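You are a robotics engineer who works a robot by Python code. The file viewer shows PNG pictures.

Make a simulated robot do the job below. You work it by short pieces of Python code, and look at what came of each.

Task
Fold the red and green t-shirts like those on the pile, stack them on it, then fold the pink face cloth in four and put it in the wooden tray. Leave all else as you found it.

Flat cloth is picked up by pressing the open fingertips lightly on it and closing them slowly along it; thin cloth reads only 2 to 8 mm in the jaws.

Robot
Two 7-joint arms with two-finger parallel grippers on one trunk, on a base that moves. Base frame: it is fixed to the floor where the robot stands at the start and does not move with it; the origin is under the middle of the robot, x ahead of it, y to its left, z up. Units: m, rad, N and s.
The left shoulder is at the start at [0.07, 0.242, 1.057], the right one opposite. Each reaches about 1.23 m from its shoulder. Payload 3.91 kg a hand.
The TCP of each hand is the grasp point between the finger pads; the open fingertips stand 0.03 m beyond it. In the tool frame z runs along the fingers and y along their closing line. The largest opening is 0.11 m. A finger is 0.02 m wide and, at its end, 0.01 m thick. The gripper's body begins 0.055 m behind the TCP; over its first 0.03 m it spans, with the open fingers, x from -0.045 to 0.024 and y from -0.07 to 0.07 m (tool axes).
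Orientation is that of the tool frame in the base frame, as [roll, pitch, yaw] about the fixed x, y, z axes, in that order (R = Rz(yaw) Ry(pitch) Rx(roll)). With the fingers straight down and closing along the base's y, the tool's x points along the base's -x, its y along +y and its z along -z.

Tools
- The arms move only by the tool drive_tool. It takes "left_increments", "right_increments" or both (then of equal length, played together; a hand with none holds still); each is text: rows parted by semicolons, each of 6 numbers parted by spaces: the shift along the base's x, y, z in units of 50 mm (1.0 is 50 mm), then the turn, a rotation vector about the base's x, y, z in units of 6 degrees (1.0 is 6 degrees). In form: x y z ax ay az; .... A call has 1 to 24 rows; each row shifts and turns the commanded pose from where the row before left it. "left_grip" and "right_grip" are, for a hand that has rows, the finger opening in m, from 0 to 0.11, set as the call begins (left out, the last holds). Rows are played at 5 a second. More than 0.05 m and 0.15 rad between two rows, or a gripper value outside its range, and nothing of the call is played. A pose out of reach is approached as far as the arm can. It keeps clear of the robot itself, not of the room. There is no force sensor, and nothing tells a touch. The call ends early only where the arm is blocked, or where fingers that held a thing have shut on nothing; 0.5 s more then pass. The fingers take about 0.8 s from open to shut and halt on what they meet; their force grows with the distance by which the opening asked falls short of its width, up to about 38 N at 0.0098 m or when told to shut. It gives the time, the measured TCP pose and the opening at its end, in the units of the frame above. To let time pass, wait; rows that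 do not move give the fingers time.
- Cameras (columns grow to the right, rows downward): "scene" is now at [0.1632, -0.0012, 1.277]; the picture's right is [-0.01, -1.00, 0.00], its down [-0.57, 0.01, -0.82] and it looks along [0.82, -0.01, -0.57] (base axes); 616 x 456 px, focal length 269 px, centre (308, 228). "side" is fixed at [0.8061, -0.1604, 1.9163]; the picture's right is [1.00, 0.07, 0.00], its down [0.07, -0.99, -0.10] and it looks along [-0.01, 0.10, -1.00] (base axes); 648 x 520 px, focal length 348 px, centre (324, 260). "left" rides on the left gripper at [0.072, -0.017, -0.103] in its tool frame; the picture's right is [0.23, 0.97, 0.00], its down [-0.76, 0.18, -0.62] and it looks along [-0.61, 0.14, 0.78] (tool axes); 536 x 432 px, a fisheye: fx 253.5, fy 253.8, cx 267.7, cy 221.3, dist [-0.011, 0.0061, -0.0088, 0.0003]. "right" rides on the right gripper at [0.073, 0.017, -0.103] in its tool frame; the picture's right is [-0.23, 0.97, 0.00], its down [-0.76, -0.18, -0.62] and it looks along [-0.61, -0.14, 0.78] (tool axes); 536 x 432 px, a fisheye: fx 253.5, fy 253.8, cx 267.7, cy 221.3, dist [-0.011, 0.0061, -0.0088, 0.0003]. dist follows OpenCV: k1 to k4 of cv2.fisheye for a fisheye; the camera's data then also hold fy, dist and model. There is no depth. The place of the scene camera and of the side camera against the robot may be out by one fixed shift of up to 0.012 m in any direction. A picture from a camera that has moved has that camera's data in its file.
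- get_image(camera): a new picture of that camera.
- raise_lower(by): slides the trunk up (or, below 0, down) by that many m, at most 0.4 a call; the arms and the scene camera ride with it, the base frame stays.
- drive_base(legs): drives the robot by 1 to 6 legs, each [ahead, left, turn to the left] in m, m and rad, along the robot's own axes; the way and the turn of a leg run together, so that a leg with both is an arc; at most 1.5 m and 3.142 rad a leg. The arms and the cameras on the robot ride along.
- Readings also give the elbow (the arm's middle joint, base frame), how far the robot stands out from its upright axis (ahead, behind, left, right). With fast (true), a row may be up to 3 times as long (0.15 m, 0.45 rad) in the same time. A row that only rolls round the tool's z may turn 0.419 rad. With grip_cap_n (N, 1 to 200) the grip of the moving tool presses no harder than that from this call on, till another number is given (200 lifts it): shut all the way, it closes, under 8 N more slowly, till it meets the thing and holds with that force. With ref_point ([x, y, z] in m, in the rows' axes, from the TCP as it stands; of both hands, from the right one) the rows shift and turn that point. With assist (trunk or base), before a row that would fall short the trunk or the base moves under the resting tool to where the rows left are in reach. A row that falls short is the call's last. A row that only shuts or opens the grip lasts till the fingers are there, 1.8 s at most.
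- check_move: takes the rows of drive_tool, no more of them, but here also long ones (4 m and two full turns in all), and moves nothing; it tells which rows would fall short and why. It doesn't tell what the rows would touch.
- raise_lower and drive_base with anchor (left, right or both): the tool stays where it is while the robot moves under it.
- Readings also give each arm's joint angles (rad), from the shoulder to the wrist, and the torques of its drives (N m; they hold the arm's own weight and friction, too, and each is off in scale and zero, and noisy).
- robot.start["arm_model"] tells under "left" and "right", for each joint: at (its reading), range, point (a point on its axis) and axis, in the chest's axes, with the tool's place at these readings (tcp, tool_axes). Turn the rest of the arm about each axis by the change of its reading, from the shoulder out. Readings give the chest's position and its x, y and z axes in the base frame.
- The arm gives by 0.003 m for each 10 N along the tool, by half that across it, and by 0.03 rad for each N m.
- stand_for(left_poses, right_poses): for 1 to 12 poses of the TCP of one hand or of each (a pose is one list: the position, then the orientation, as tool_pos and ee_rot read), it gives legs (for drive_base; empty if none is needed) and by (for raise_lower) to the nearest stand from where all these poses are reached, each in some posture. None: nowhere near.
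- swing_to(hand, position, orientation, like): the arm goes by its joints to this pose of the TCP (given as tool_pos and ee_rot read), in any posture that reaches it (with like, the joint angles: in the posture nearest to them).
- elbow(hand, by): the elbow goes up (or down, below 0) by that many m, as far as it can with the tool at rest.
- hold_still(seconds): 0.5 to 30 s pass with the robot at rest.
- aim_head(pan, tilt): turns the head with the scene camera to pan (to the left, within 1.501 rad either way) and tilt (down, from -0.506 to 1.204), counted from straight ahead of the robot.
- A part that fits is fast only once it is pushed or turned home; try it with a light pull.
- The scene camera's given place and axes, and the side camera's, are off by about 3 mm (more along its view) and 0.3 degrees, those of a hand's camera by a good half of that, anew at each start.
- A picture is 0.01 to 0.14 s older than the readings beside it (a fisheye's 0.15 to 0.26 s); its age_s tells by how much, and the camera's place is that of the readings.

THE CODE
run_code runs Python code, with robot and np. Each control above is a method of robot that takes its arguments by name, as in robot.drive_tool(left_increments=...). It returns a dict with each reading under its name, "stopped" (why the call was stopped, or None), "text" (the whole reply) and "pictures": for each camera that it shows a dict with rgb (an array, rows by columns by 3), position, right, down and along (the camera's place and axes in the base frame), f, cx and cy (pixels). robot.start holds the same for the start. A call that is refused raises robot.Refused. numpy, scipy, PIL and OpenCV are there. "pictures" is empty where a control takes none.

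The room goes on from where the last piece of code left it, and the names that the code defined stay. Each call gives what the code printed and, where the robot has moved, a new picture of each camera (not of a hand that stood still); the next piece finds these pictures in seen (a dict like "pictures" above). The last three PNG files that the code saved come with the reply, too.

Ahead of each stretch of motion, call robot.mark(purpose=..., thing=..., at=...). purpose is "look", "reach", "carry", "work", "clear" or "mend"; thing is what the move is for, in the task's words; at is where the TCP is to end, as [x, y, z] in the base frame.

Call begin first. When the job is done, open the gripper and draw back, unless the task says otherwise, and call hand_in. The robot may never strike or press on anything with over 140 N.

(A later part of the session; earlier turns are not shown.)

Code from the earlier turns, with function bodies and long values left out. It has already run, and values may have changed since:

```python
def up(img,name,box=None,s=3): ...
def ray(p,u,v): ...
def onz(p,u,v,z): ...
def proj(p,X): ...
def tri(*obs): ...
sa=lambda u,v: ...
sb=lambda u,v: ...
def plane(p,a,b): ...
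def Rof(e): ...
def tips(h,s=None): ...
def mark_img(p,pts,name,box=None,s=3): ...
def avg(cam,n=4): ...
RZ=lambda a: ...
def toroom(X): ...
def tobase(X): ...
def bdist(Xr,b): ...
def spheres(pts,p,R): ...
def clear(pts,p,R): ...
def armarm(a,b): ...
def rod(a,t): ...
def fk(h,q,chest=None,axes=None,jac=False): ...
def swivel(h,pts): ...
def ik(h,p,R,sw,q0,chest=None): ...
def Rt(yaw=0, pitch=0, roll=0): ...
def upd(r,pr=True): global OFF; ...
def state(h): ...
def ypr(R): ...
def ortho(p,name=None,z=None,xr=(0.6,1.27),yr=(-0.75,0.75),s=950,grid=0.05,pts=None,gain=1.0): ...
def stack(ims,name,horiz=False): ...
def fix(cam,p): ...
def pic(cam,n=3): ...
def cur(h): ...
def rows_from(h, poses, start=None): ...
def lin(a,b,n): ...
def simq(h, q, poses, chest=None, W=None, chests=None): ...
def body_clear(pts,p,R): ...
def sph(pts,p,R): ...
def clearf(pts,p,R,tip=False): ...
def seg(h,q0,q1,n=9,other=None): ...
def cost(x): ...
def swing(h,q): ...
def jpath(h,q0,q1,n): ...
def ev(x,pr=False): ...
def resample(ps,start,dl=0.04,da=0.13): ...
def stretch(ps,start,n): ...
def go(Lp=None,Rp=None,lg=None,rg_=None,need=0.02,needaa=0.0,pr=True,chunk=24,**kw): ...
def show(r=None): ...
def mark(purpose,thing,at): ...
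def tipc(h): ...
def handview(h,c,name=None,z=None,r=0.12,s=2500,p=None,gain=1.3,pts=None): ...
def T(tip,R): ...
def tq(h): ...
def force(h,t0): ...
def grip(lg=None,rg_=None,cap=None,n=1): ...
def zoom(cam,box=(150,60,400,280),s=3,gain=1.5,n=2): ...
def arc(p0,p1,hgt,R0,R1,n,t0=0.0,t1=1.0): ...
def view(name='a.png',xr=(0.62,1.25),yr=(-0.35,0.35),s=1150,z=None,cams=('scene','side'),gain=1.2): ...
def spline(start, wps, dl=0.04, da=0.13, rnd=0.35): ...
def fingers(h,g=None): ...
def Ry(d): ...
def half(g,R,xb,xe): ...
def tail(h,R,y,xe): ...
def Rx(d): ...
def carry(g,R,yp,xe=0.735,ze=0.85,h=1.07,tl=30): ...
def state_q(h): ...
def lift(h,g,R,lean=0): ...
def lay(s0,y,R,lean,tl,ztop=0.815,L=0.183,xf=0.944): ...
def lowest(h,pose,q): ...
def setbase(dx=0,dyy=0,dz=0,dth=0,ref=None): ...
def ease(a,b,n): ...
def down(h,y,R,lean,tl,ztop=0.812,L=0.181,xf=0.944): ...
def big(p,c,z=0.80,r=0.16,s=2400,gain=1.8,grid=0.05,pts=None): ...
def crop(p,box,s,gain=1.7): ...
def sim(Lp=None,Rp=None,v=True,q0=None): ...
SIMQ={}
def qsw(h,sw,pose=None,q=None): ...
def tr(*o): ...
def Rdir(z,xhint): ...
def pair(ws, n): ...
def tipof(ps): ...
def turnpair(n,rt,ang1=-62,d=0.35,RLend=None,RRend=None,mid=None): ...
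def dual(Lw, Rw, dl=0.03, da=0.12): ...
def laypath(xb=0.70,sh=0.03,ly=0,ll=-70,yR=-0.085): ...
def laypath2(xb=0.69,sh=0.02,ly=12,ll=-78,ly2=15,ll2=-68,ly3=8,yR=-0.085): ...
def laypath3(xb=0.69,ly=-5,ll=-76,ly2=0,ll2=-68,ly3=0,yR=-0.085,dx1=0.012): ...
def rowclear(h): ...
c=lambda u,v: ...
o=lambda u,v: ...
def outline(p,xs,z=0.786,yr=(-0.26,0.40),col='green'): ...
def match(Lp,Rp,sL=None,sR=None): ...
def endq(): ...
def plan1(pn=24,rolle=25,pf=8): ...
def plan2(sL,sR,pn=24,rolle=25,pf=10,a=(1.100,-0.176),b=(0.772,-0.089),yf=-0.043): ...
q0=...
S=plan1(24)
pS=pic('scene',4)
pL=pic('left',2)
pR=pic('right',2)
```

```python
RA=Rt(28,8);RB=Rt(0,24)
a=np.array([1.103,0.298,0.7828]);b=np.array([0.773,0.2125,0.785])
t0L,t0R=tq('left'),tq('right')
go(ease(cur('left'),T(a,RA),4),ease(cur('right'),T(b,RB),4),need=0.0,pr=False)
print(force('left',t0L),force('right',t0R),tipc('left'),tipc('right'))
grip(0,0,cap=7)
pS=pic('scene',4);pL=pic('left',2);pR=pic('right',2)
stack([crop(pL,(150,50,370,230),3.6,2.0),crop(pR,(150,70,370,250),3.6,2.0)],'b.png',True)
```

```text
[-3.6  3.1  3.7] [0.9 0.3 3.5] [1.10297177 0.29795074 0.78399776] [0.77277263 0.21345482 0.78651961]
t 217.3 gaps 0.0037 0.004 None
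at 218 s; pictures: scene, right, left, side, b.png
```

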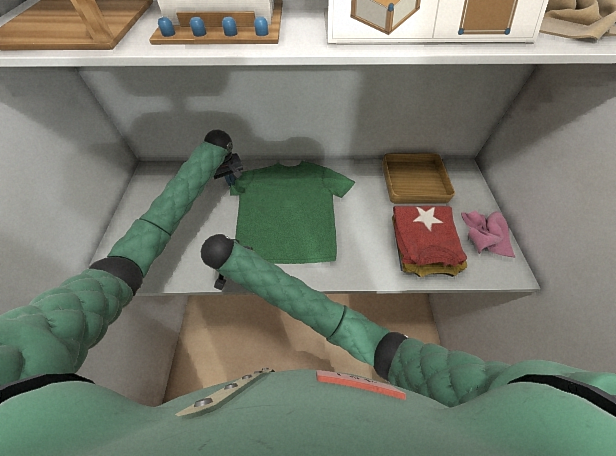

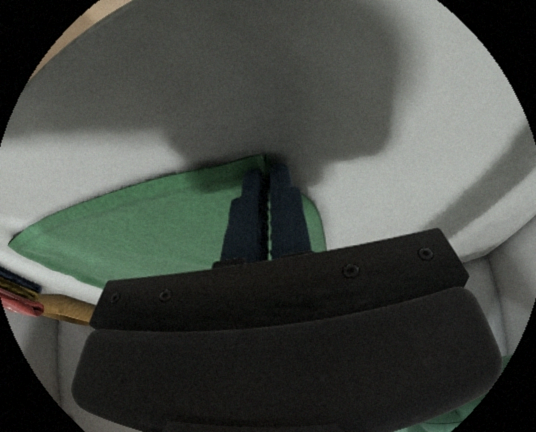

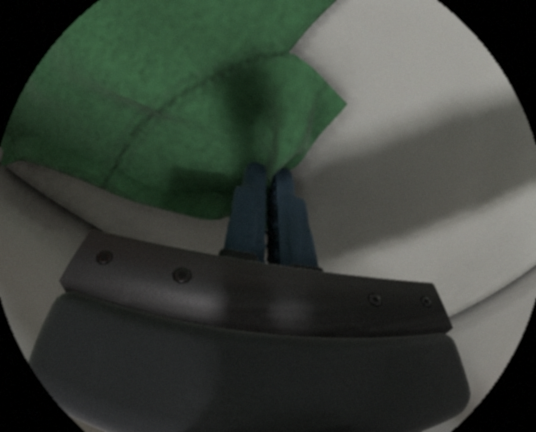

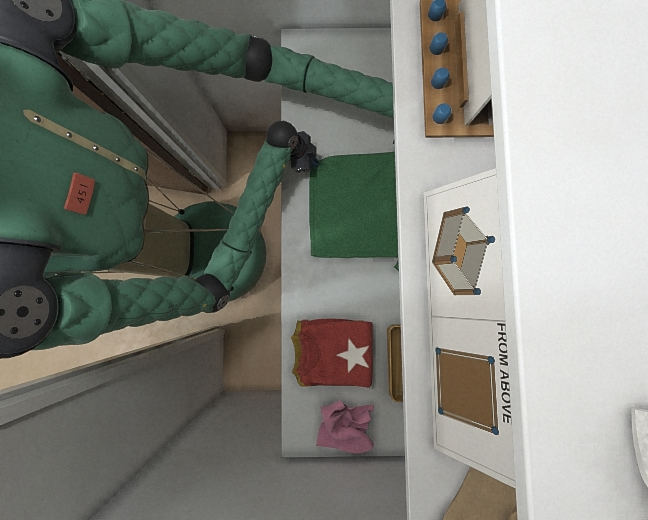

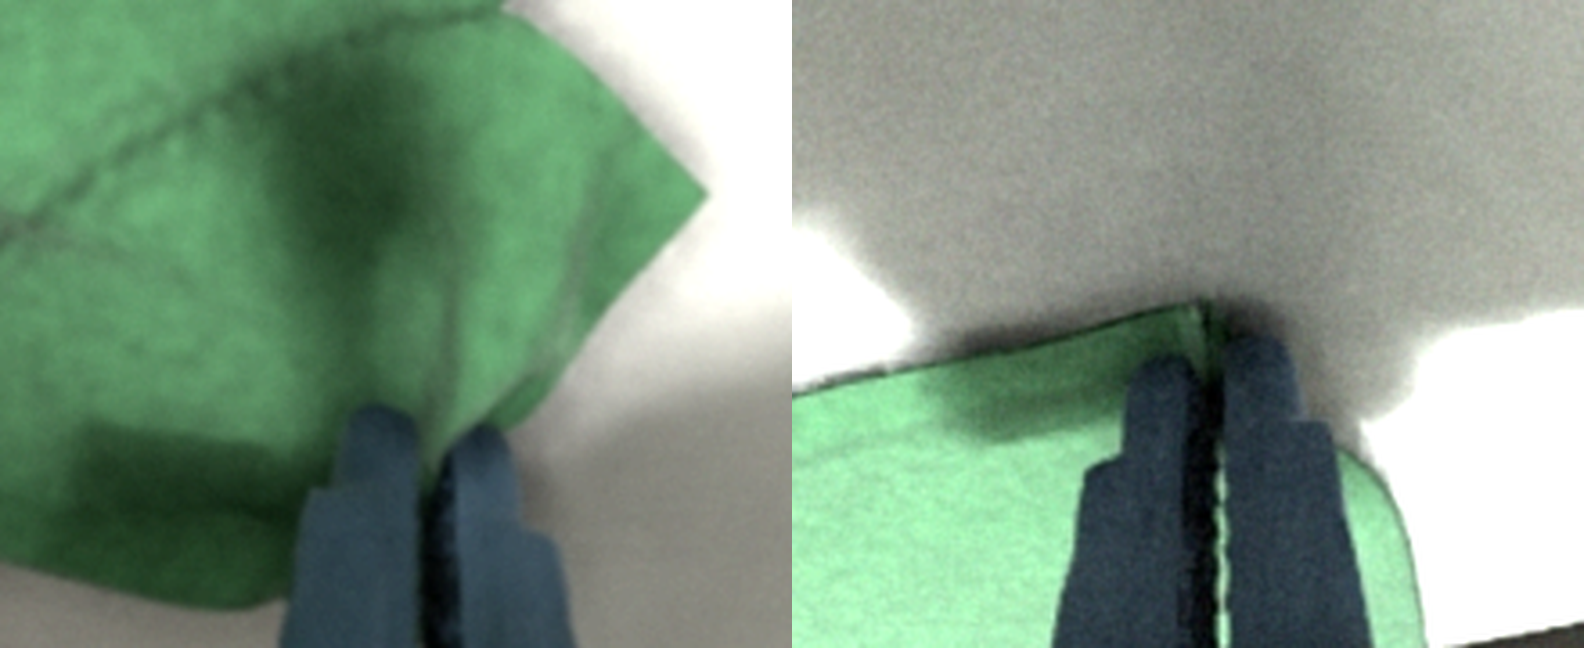

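```python
pD=pic('side',4)
m=outline(pD,[0.77,0.85,0.95,1.02],yr=(-0.16,0.27));outline(pS,[0.77,0.85,0.95,1.02],yr=(-0.16,0.27))
yfS=0.064+0.008+0.098+0.009
ae=np.array([a[0],2*yfS-a[1],0.806]);be=np.array([b[0],2*yfS-b[1],0.802])
L2=arc(a,ae,0.08,RA,Rx(25)@Rt(-25,8),16);R2=arc(b,be,0.022,RB,Rx(25)@RB,16)
print(ae,be);sim(L2,R2)
```

```text
x 0.770  y 0.2015 -0.1010  mid 0.0503 w 0.302
x 0.850  y 0.2410 -0.1045  mid 0.0683 w 0.345
x 0.950  y 0.2460 -0.1025  mid 0.0718 w 0.348
x 1.020  y 0.2520 -0.1025  mid 0.0748 w 0.354
x 0.770  y 0.2465 -0.0995  mid 0.0735 w 0.346
x 0.850  y 0.2425 -0.1040  mid 0.0693 w 0.346
x 0.950  y 0.2475 -0.1020  mid 0.0728 w 0.349
x 1.020  y 0.2535 -0.1015  mid 0.0760 w 0.355
[1.103 0.06  0.806] [0.773  0.1455 0.802 ]
left n 16 clear (0.072, 'table', 'hand', 15) body 0.14 err 0.000 lim q6 0.19 q [ 0.84  0.2  -1.04  1.18  0.43 -1.74  0.29] elb [0.7  0.32 1.05] sw -38
right n 16 clear (0.06, 'table', 'hand', 15) body 0.00 err 0.000 lim q6 0.33 q [ 0.13  0.19 -0.86  1.97  0.14 -1.31  1.02] elb [ 0.38 -0.32  0.87] sw -73
armarm (0.072, 'fa', 'hand', 15)
at 218 s; pictures: none, as the robot has not moved
```

```python
ae=np.array([a[0],2*0.182-a[1],0.806]);be=np.array([b[0],2*0.177-b[1],0.802])
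L2=arc(a,ae,0.08,RA,Rx(25)@Rt(-25,8),16);R2=arc(b,be,0.024,RB,Rx(25)@RB,16)
mark('work','green t-shirt',L2[-1][0])
go(L2,R2,need=0.0,grip_cap_n=25)
pS=pic('scene',4);pL=pic('left',2);pR=pic('right',2);pD=pic('side',2)
stack([ortho(p,xr=(0.68,1.27),yr=(-0.24,0.30),s=1000,gain=g,z=0.79) for p,g in((pS,1.5),(pD,1.5),(pR,1.8))],'a.png',True)
```

```text
t 221.2 base [0.2217, 0.0103, 0.064] chest 1.3921
left [1.1    0.0551 0.8328] ypr [-26.  -3.  22.] gap 0.0033 elb [0.7  0.32 1.04] sw -38 (0.071, 'table', 'hand') q [ 0.83  0.22 -1.03  1.2   0.42 -1.73  0.3 ] tq [36.52, -2.31, 11.46, 12.57]
right [0.761  0.1293 0.8253] ypr [-11.  21.  27.] gap 0.0033 elb [ 0.38 -0.33  0.86] sw -73 (0.058, 'table', 'hand') q [ 0.12  0.2  -0.86  1.97  0.13 -1.3   1.02] tq [19.59, -8.96, 1.69, 14.71]
armarm (0.075, 'fa', 'hand')
at 221 s; pictures: scene, right, left, side, a.png
```

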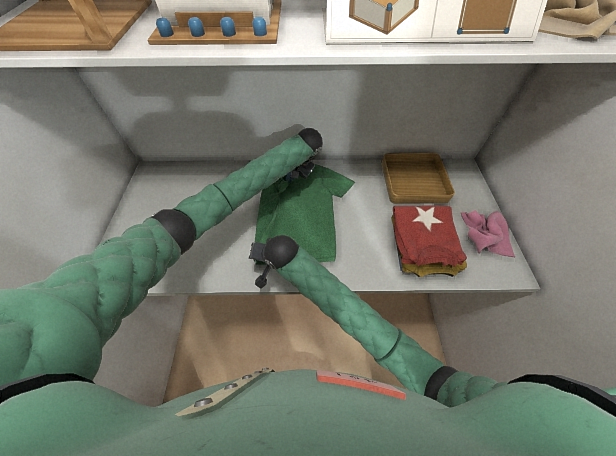

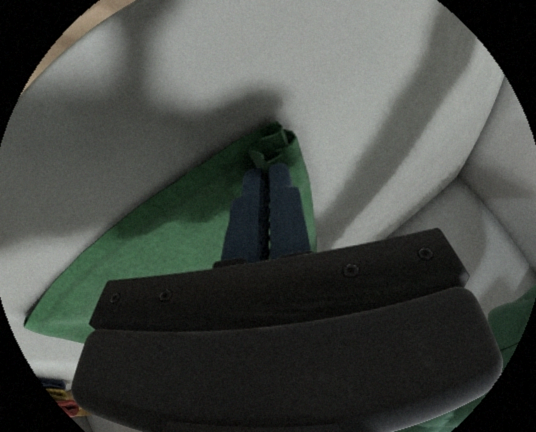

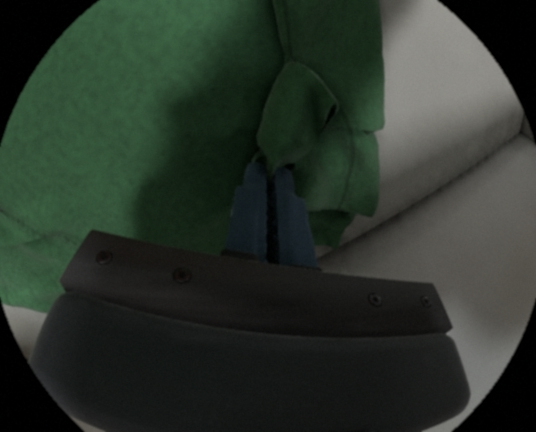

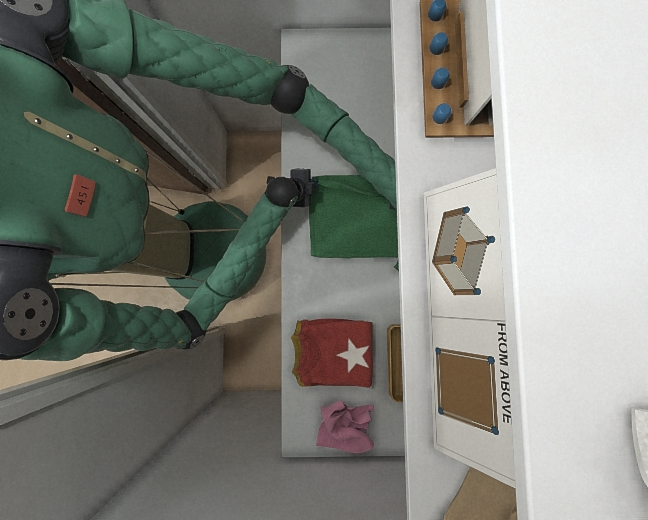

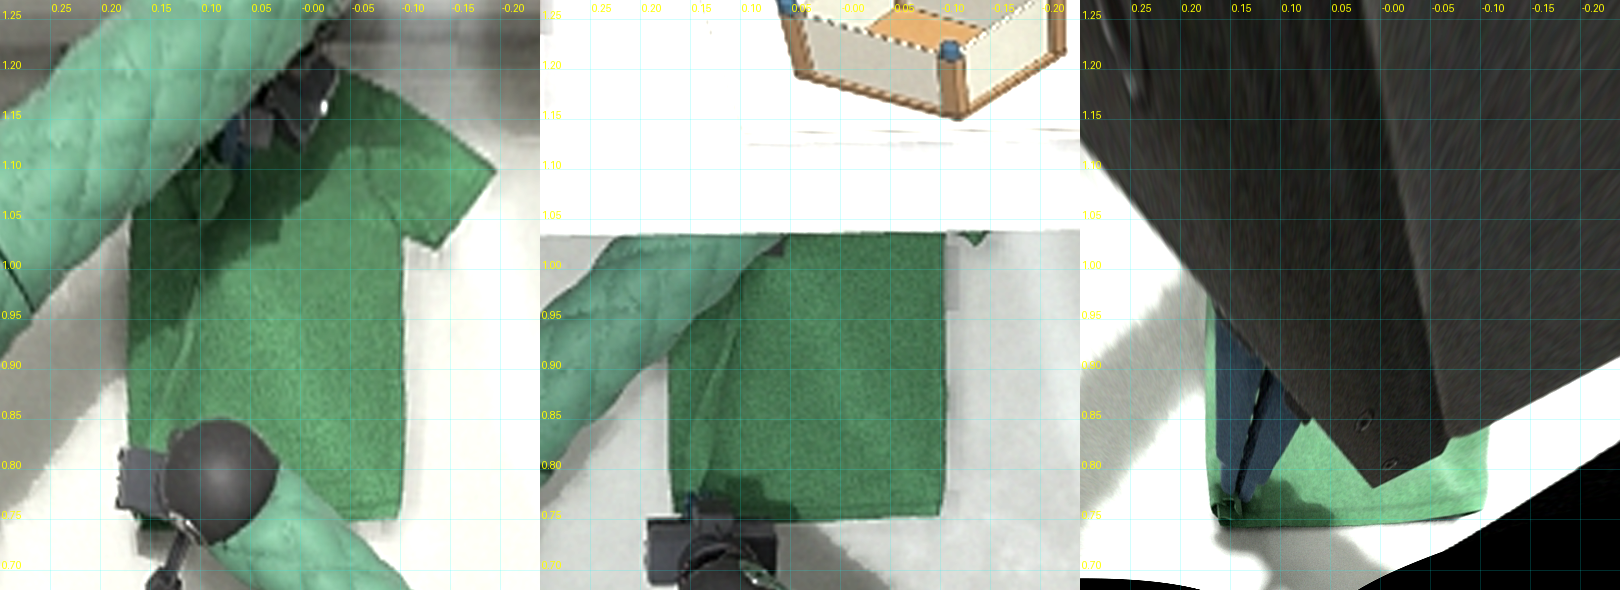

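```python
stack([crop(pR,(220,100,330,200),7,2.2),crop(pL,(200,0,420,260),2.7,2.4)],'a.png',True)
stack([crop(pD,(300,160,400,230),8,1.8),crop(pS,(245,160,325,270),6,1.8)],'b.png',True)
stack([ortho(pR,xr=(0.72,0.80),yr=(0.10,0.20),s=7000,gain=2.2,z=0.795,grid=0.01),ortho(pL,xr=(0.98,1.22),yr=(0.0,0.22),s=3000,gain=2.4,z=0.795,grid=0.02)],'c.png',True)
```

```text
at 221 s; pictures: a.png, b.png, c.png
```

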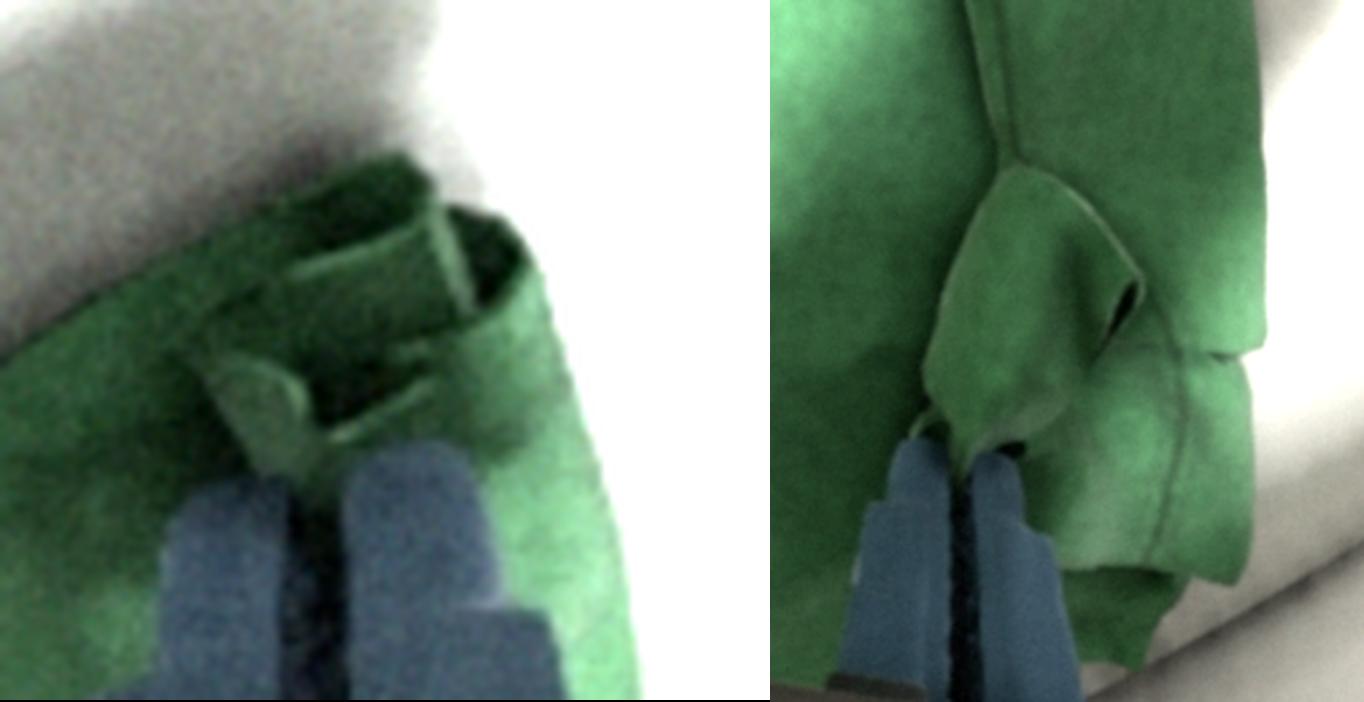

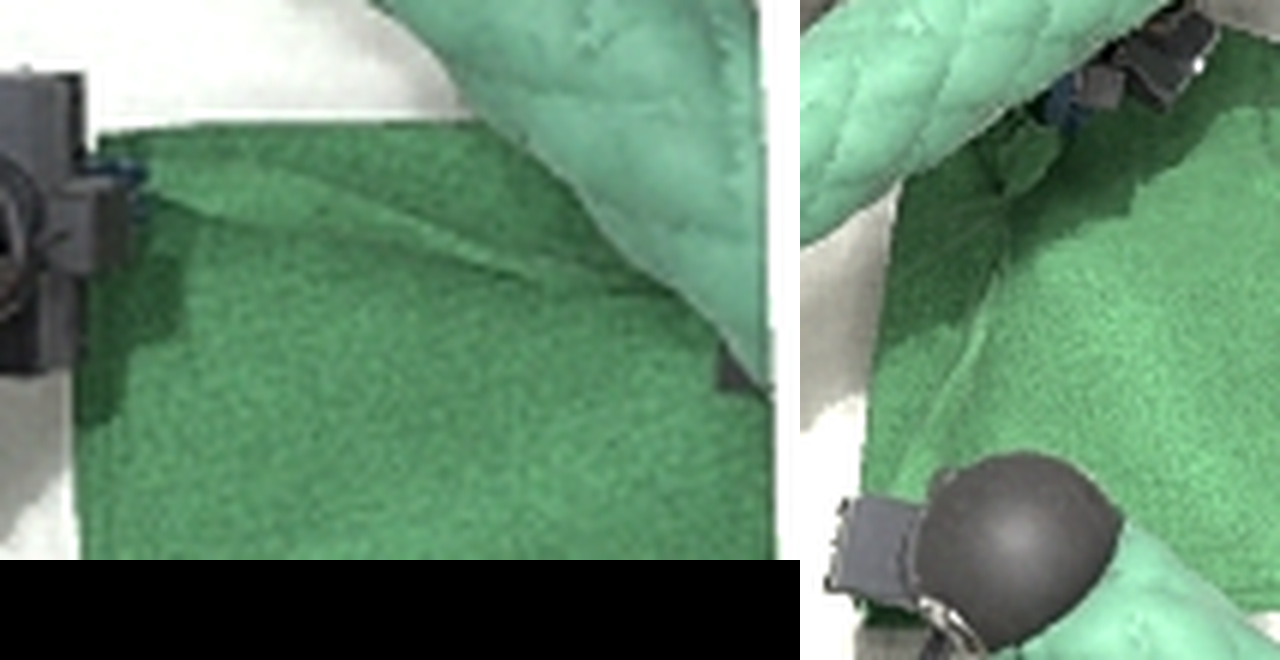

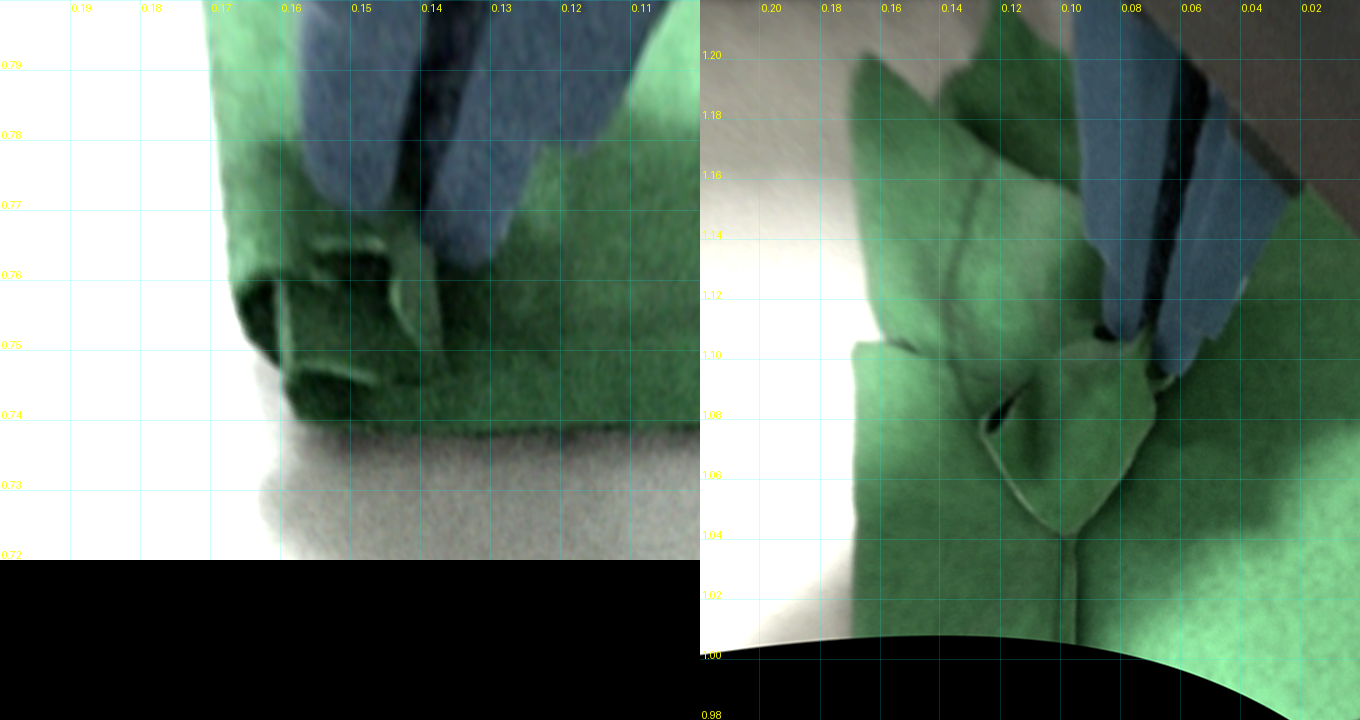

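```python
mark('clear','green t-shirt',[1.10,0.02,0.86])
grip(0.026,0.026)
pL=pic('left',2);pR=pic('right',2)
stack([crop(pR,(210,90,340,210),6,2.2),crop(pL,(200,0,420,260),2.7,2.4)],'a.png',True)
```

```text
t 221.8 gaps 0.0264 0.0264 None
at 222 s; pictures: scene, right, left, side, a.png
```

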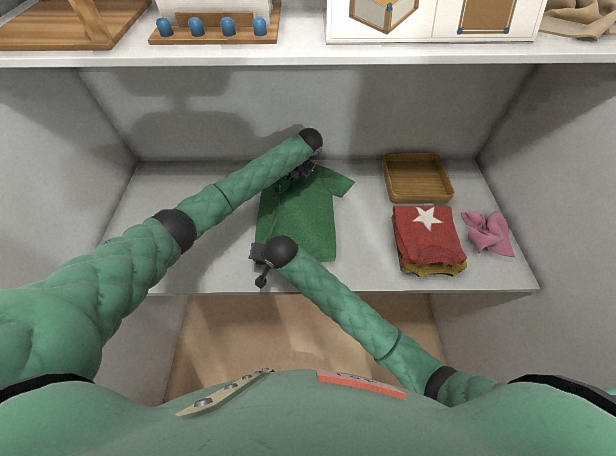

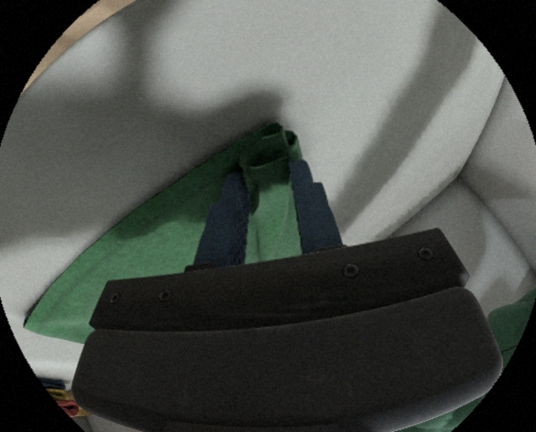

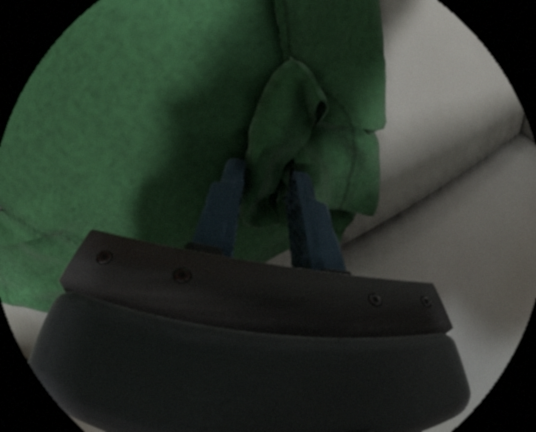

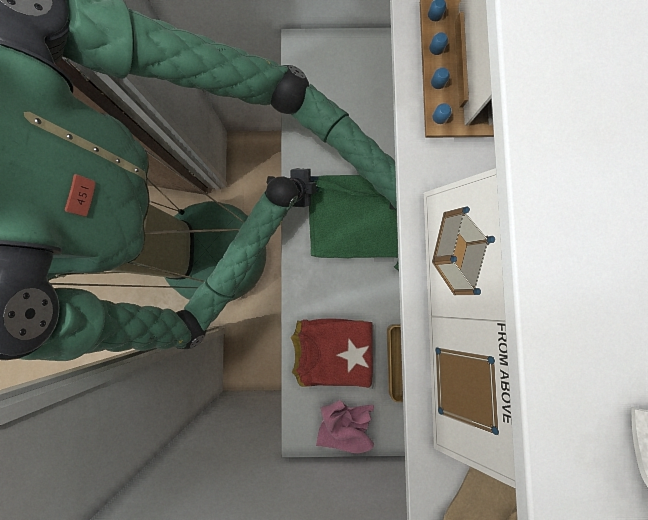

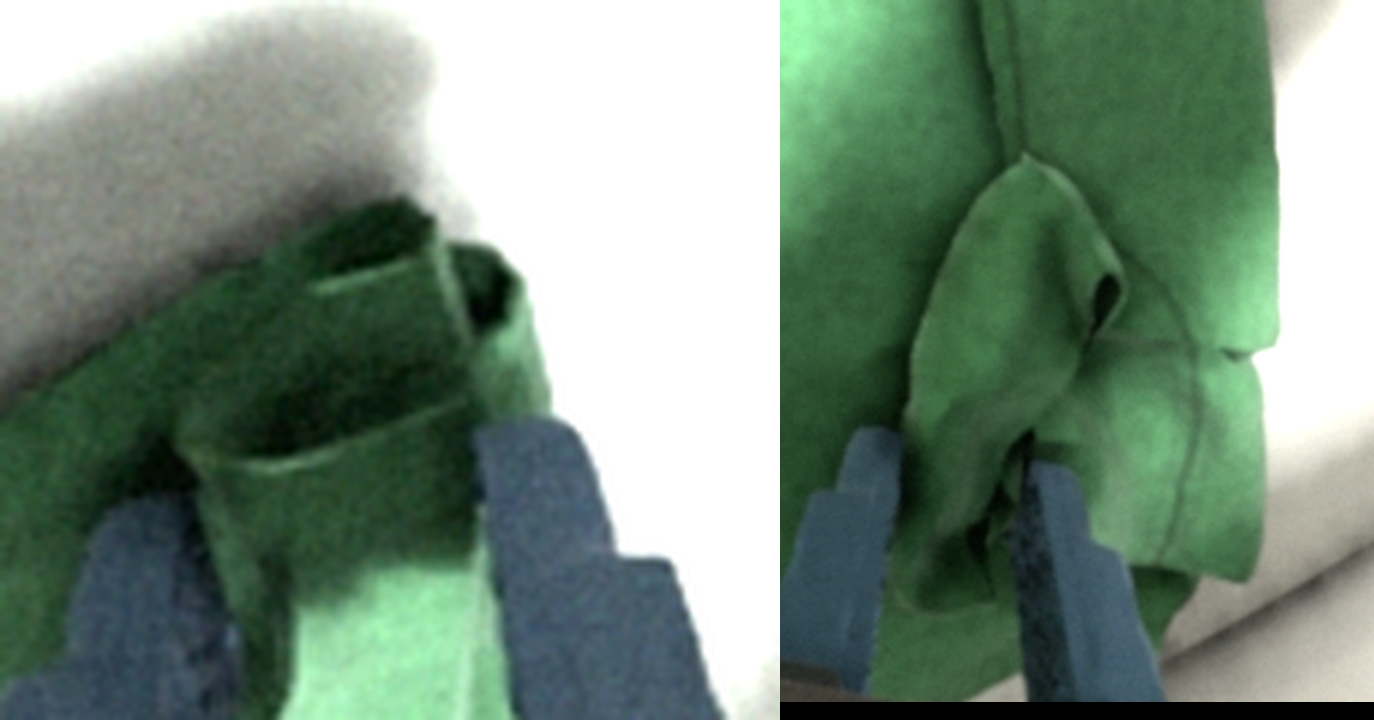

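```python
a2=np.array([1.084,-0.161,0.7828]);b2=np.array([0.775,-0.080,0.785])
RA2=Rt(-36,10);RB2=Rt(0,24)
Lp=spline(cur('left'),[T([1.10,0.04,0.805],Rx(5)@Rt(-25,8)),T([1.095,-0.015,0.803],Rx(-3)@Rt(-25,8)),T([1.088,-0.09,0.84],RA2),T(a2+[0,0,0.04],RA2)],dl=0.018)
Rp=spline(cur('right'),[T([0.772,0.12,0.802],Rx(5)@RB),T([0.772,0.075,0.801],Rx(-3)@RB),T([0.773,0.0,0.84],RB2),T(b2+[0,0,0.04],RB2)],dl=0.018)
Lp,Rp=match(Lp,Rp);sim(Lp,Rp)
print(np.c_[tipof(Lp),tipof(Rp)].round(3))
mark('reach','green t-shirt',T(a2,RA2)[0])
go(Lp,Rp,lg=0.03,rg_=0.03)
pS=pic('scene',4);pL=pic('left',2);pR=pic('right',2);pD=pic('side',2)
stack([handview('left',[1.10,-0.13],p=pL,z=0.787,r=0.11,s=3000,gain=1.9,pts=fingers('left')),handview('right',[0.80,-0.06],p=pR,z=0.786,r=0.11,s=3000,gain=1.7,pts=fingers('right'))],'a.png',True)
stack([ortho(p,xr=(0.68,1.27),yr=(-0.24,0.25),s=1100,gain=g,z=0.79) for p,g in((pS,1.5),(pD,1.5),(pL,1.8))],'b.png',True)
```

```text
left n 14 clear (0.08, 'table', 'hand', 0) body 0.10 err 0.000 lim q6 0.33 q [ 0.8   0.02 -0.95  1.15  0.6  -1.49  0.2 ] elb [0.69 0.21 1.03] sw -50
right n 14 clear (0.038, 'rjamb', 'up', 13) body 0.02 err 0.000 lim q6 0.28 q [ 0.15  0.46 -0.79  2.16  0.12 -1.64  0.9 ] elb [ 0.39 -0.47  0.91] sw -57
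armarm (0.067, 'fa', 'hand', 2)
[[ 1.102  0.056  0.805  0.773  0.134  0.8  ]
 [ 1.101  0.045  0.805  0.772  0.124  0.801]
 [ 1.099  0.027  0.804  0.772  0.108  0.802]
 [ 1.097  0.008  0.804  0.772  0.089  0.802]
 [ 1.095 -0.01   0.806  0.772  0.071  0.806]
 [ 1.094 -0.028  0.811  0.772  0.055  0.812]
 [ 1.092 -0.044  0.817  0.772  0.039  0.82 ]
 [ 1.091 -0.059  0.825  0.773  0.023  0.827]
 [ 1.089 -0.076  0.831  0.773  0.007  0.832]
 [ 1.088 -0.093  0.834  0.773 -0.011  0.835]
 [ 1.087 -0.11   0.833  0.774 -0.028  0.834]
 [ 1.086 -0.127  0.831  0.774 -0.045  0.831]
 [ 1.085 -0.144  0.827  0.775 -0.063  0.828]
 [ 1.084 -0.161  0.823  0.775 -0.08   0.825]]
t 226.1 base [0.2217, 0.0103, 0.064] chest 1.3915
left [ 1.0801 -0.1573  0.8514] ypr [-36.  10.   0.] gap 0.0304 elb [0.69 0.22 1.03] sw -50 (0.092, 'tray', 'hand') q [ 0.8   0.02 -0.95  1.16  0.6  -1.49  0.2 ] tq [36.28, -12.61, 8.86, 14.54]
right [ 0.7632 -0.0809  0.8522] ypr [-0. 24.  1.] gap 0.0304 elb [ 0.39 -0.47  0.91] sw -57 (0.037, 'rjamb', 'up') q [ 0.15  0.47 -0.8   2.16  0.11 -1.62  0.9 ] tq [19.53, 2.83, 4.8, 14.19]
armarm (0.093, 'fa', 'hand')
at 226 s; pictures: scene, right, left, side, a.png, b.png
```

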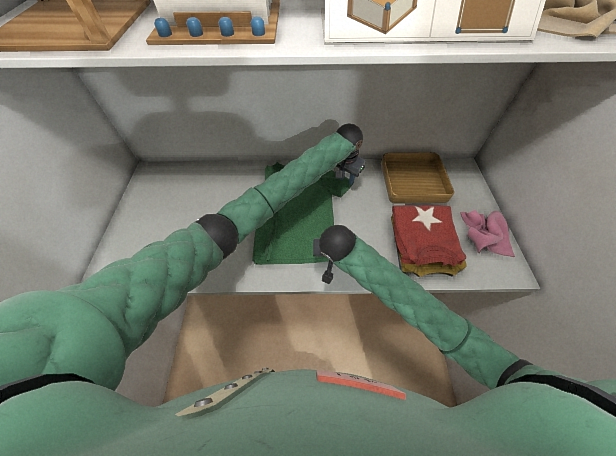

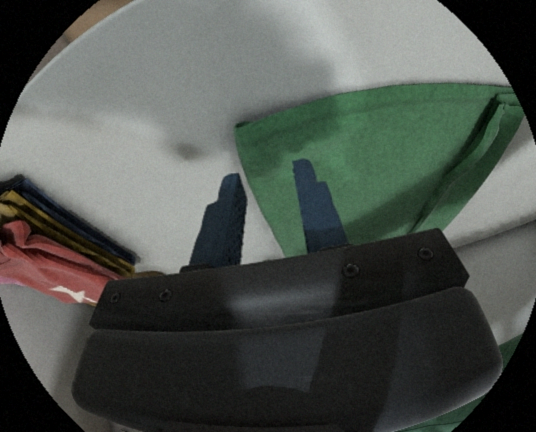

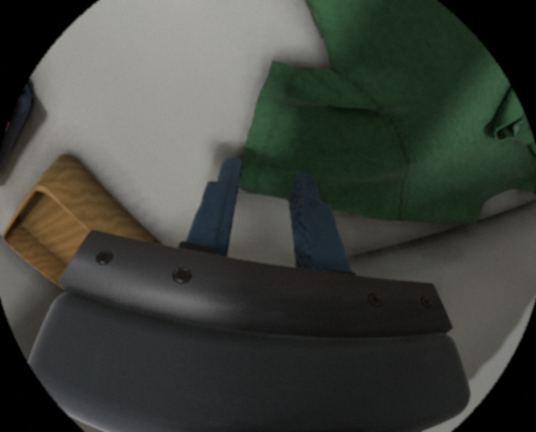

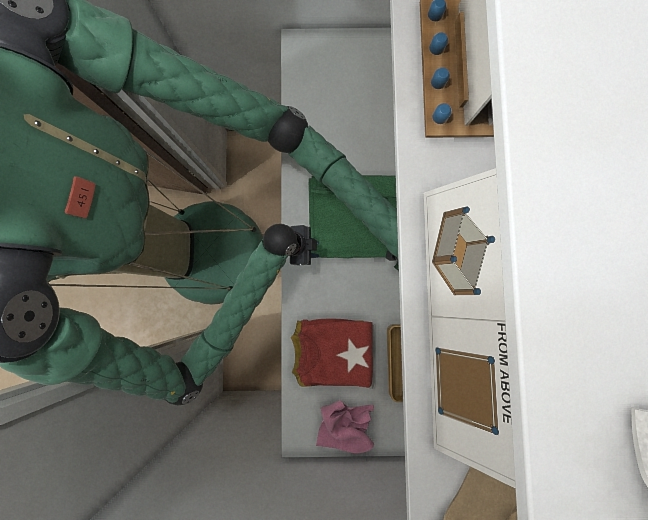

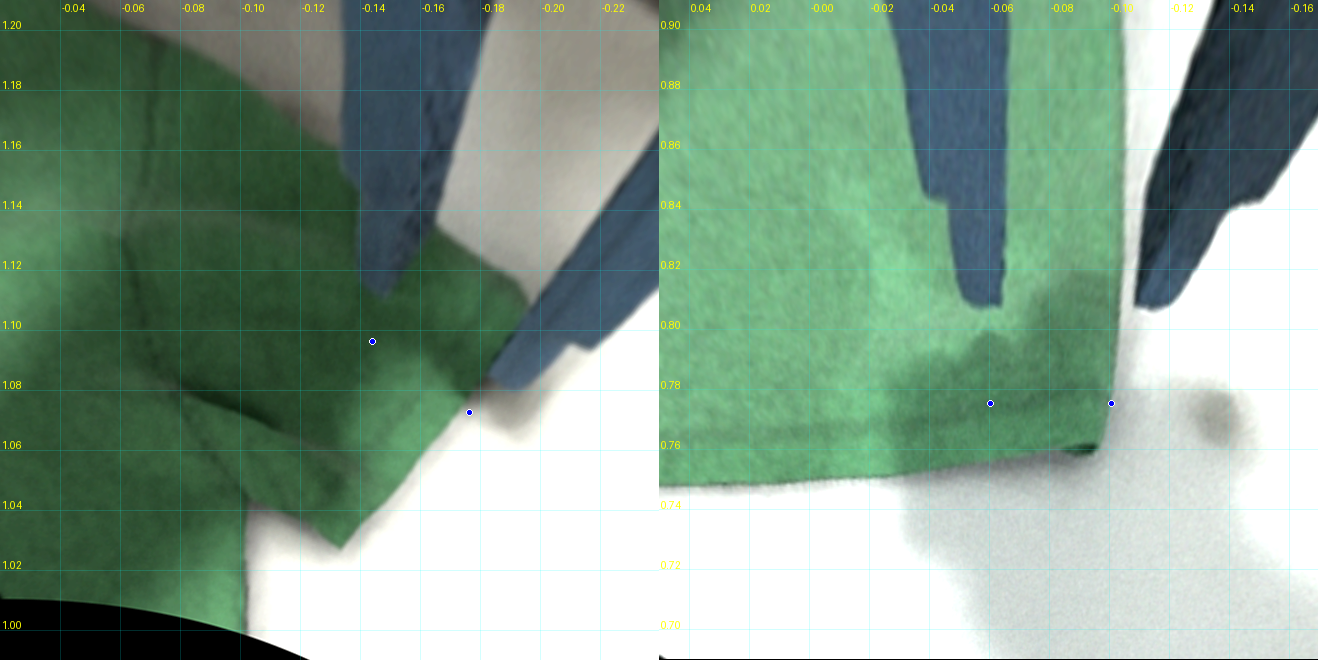

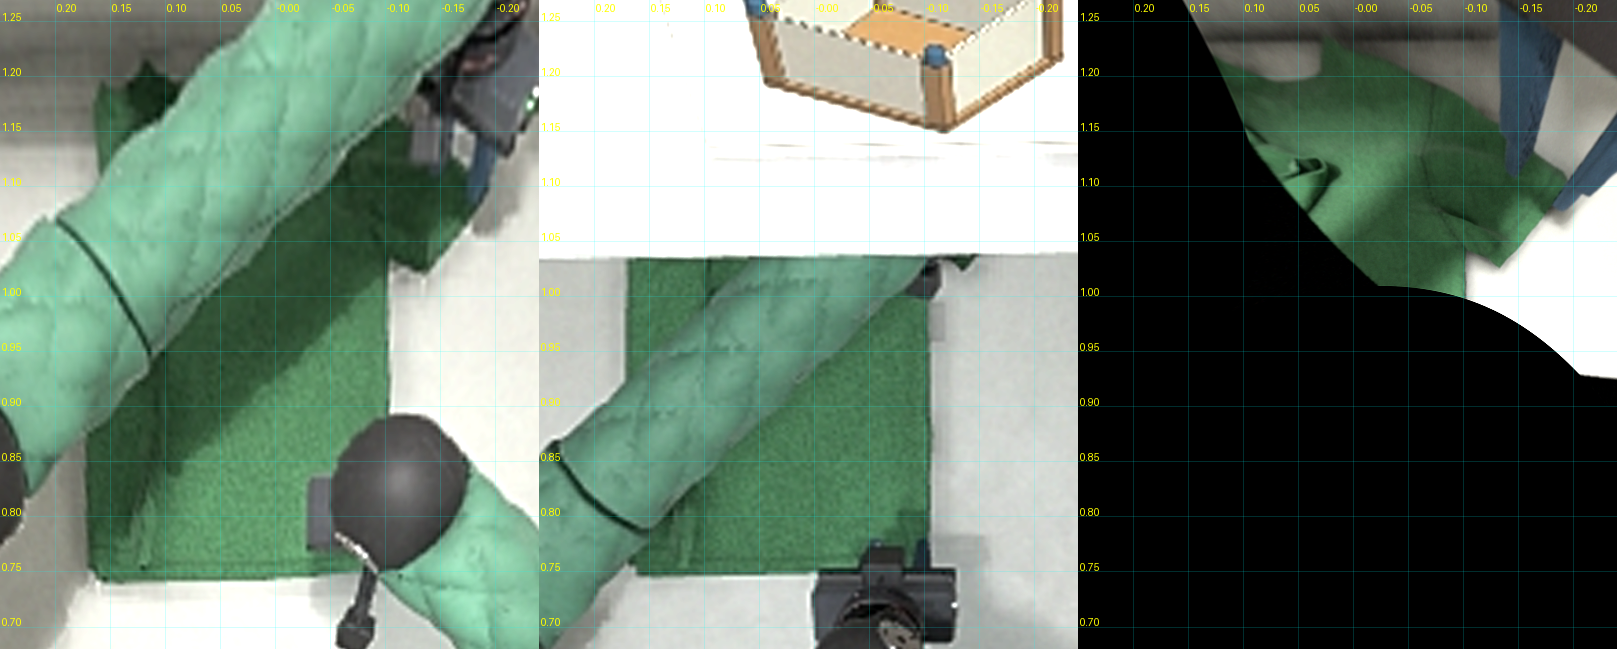

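```python
stack([crop(pL,(446,60,536,200),6,2.4),crop(pR,(400,70,536,240),5,2.0)],'a.png',True)
```

```text
at 226 s; pictures: a.png
```

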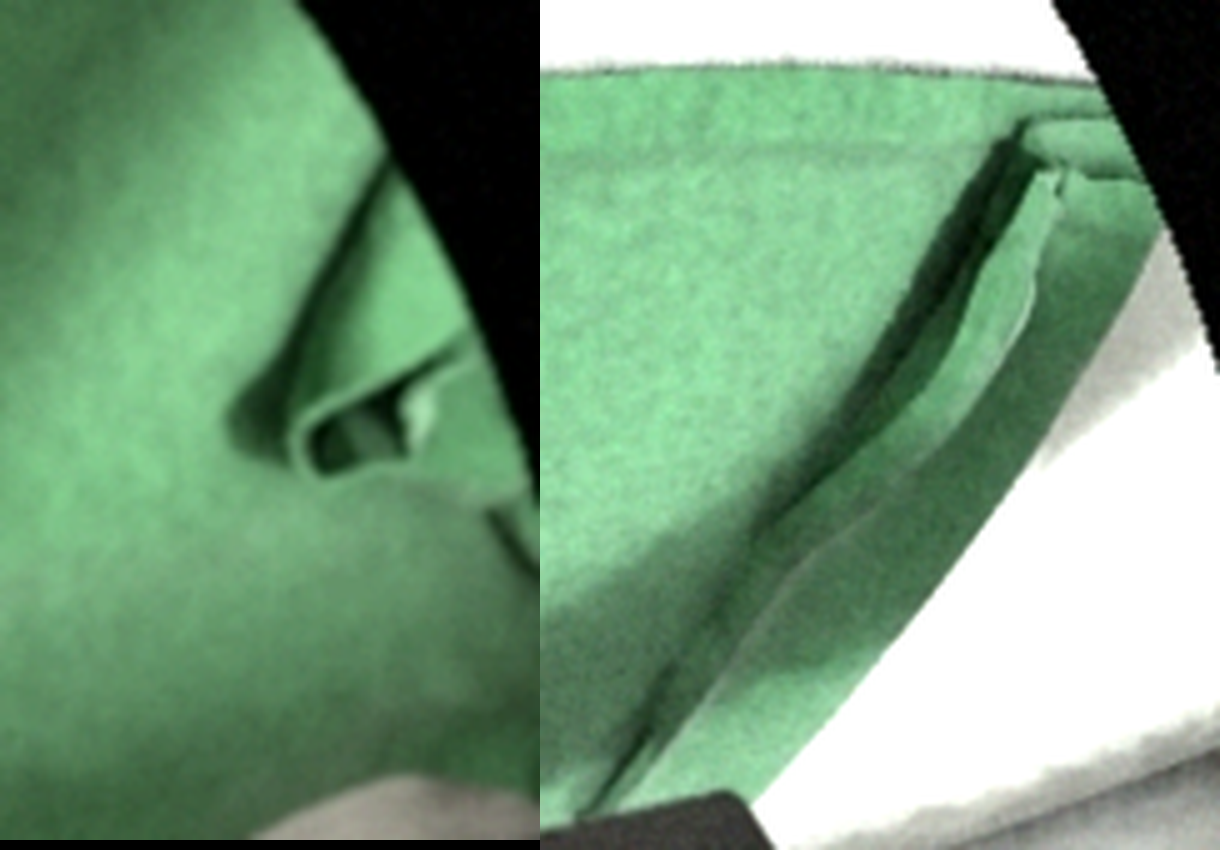

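```python
a2=np.array([1.087,-0.158,0.7830]);b2=np.array([0.777,-0.0785,0.785])
t0L,t0R=tq('left'),tq('right')
go(ease(cur('left'),T(a2,RA2),4),ease(cur('right'),T(b2,RB2),4),need=0.0,pr=False)
print(force('left',t0L),force('right',t0R),tipc('left'),tipc('right'))
grip(0,0,cap=7)
pS=pic('scene',4);pL=pic('left',2);pR=pic('right',2);pD=pic('side',4)
stack([crop(pL,(170,50,390,230),3.6,2.0),crop(pR,(150,70,370,250),3.6,2.0)],'b.png',True)
stack([ortho(p,xr=(0.68,1.27),yr=(-0.24,0.25),s=1400,gain=g,z=0.79) for p,g in((pS,1.7),(pD,1.7))],'a.png',True)
```

```text
[-4.1  3.   4.6] [-1.3 -1.1  4.6] [ 1.08591275 -0.15775047  0.78424785] [ 0.7767956  -0.07779164  0.78662001]
t 230.3 gaps 0.0048 0.0029 None
at 230 s; pictures: scene, right, left, side, b.png, a.png
```

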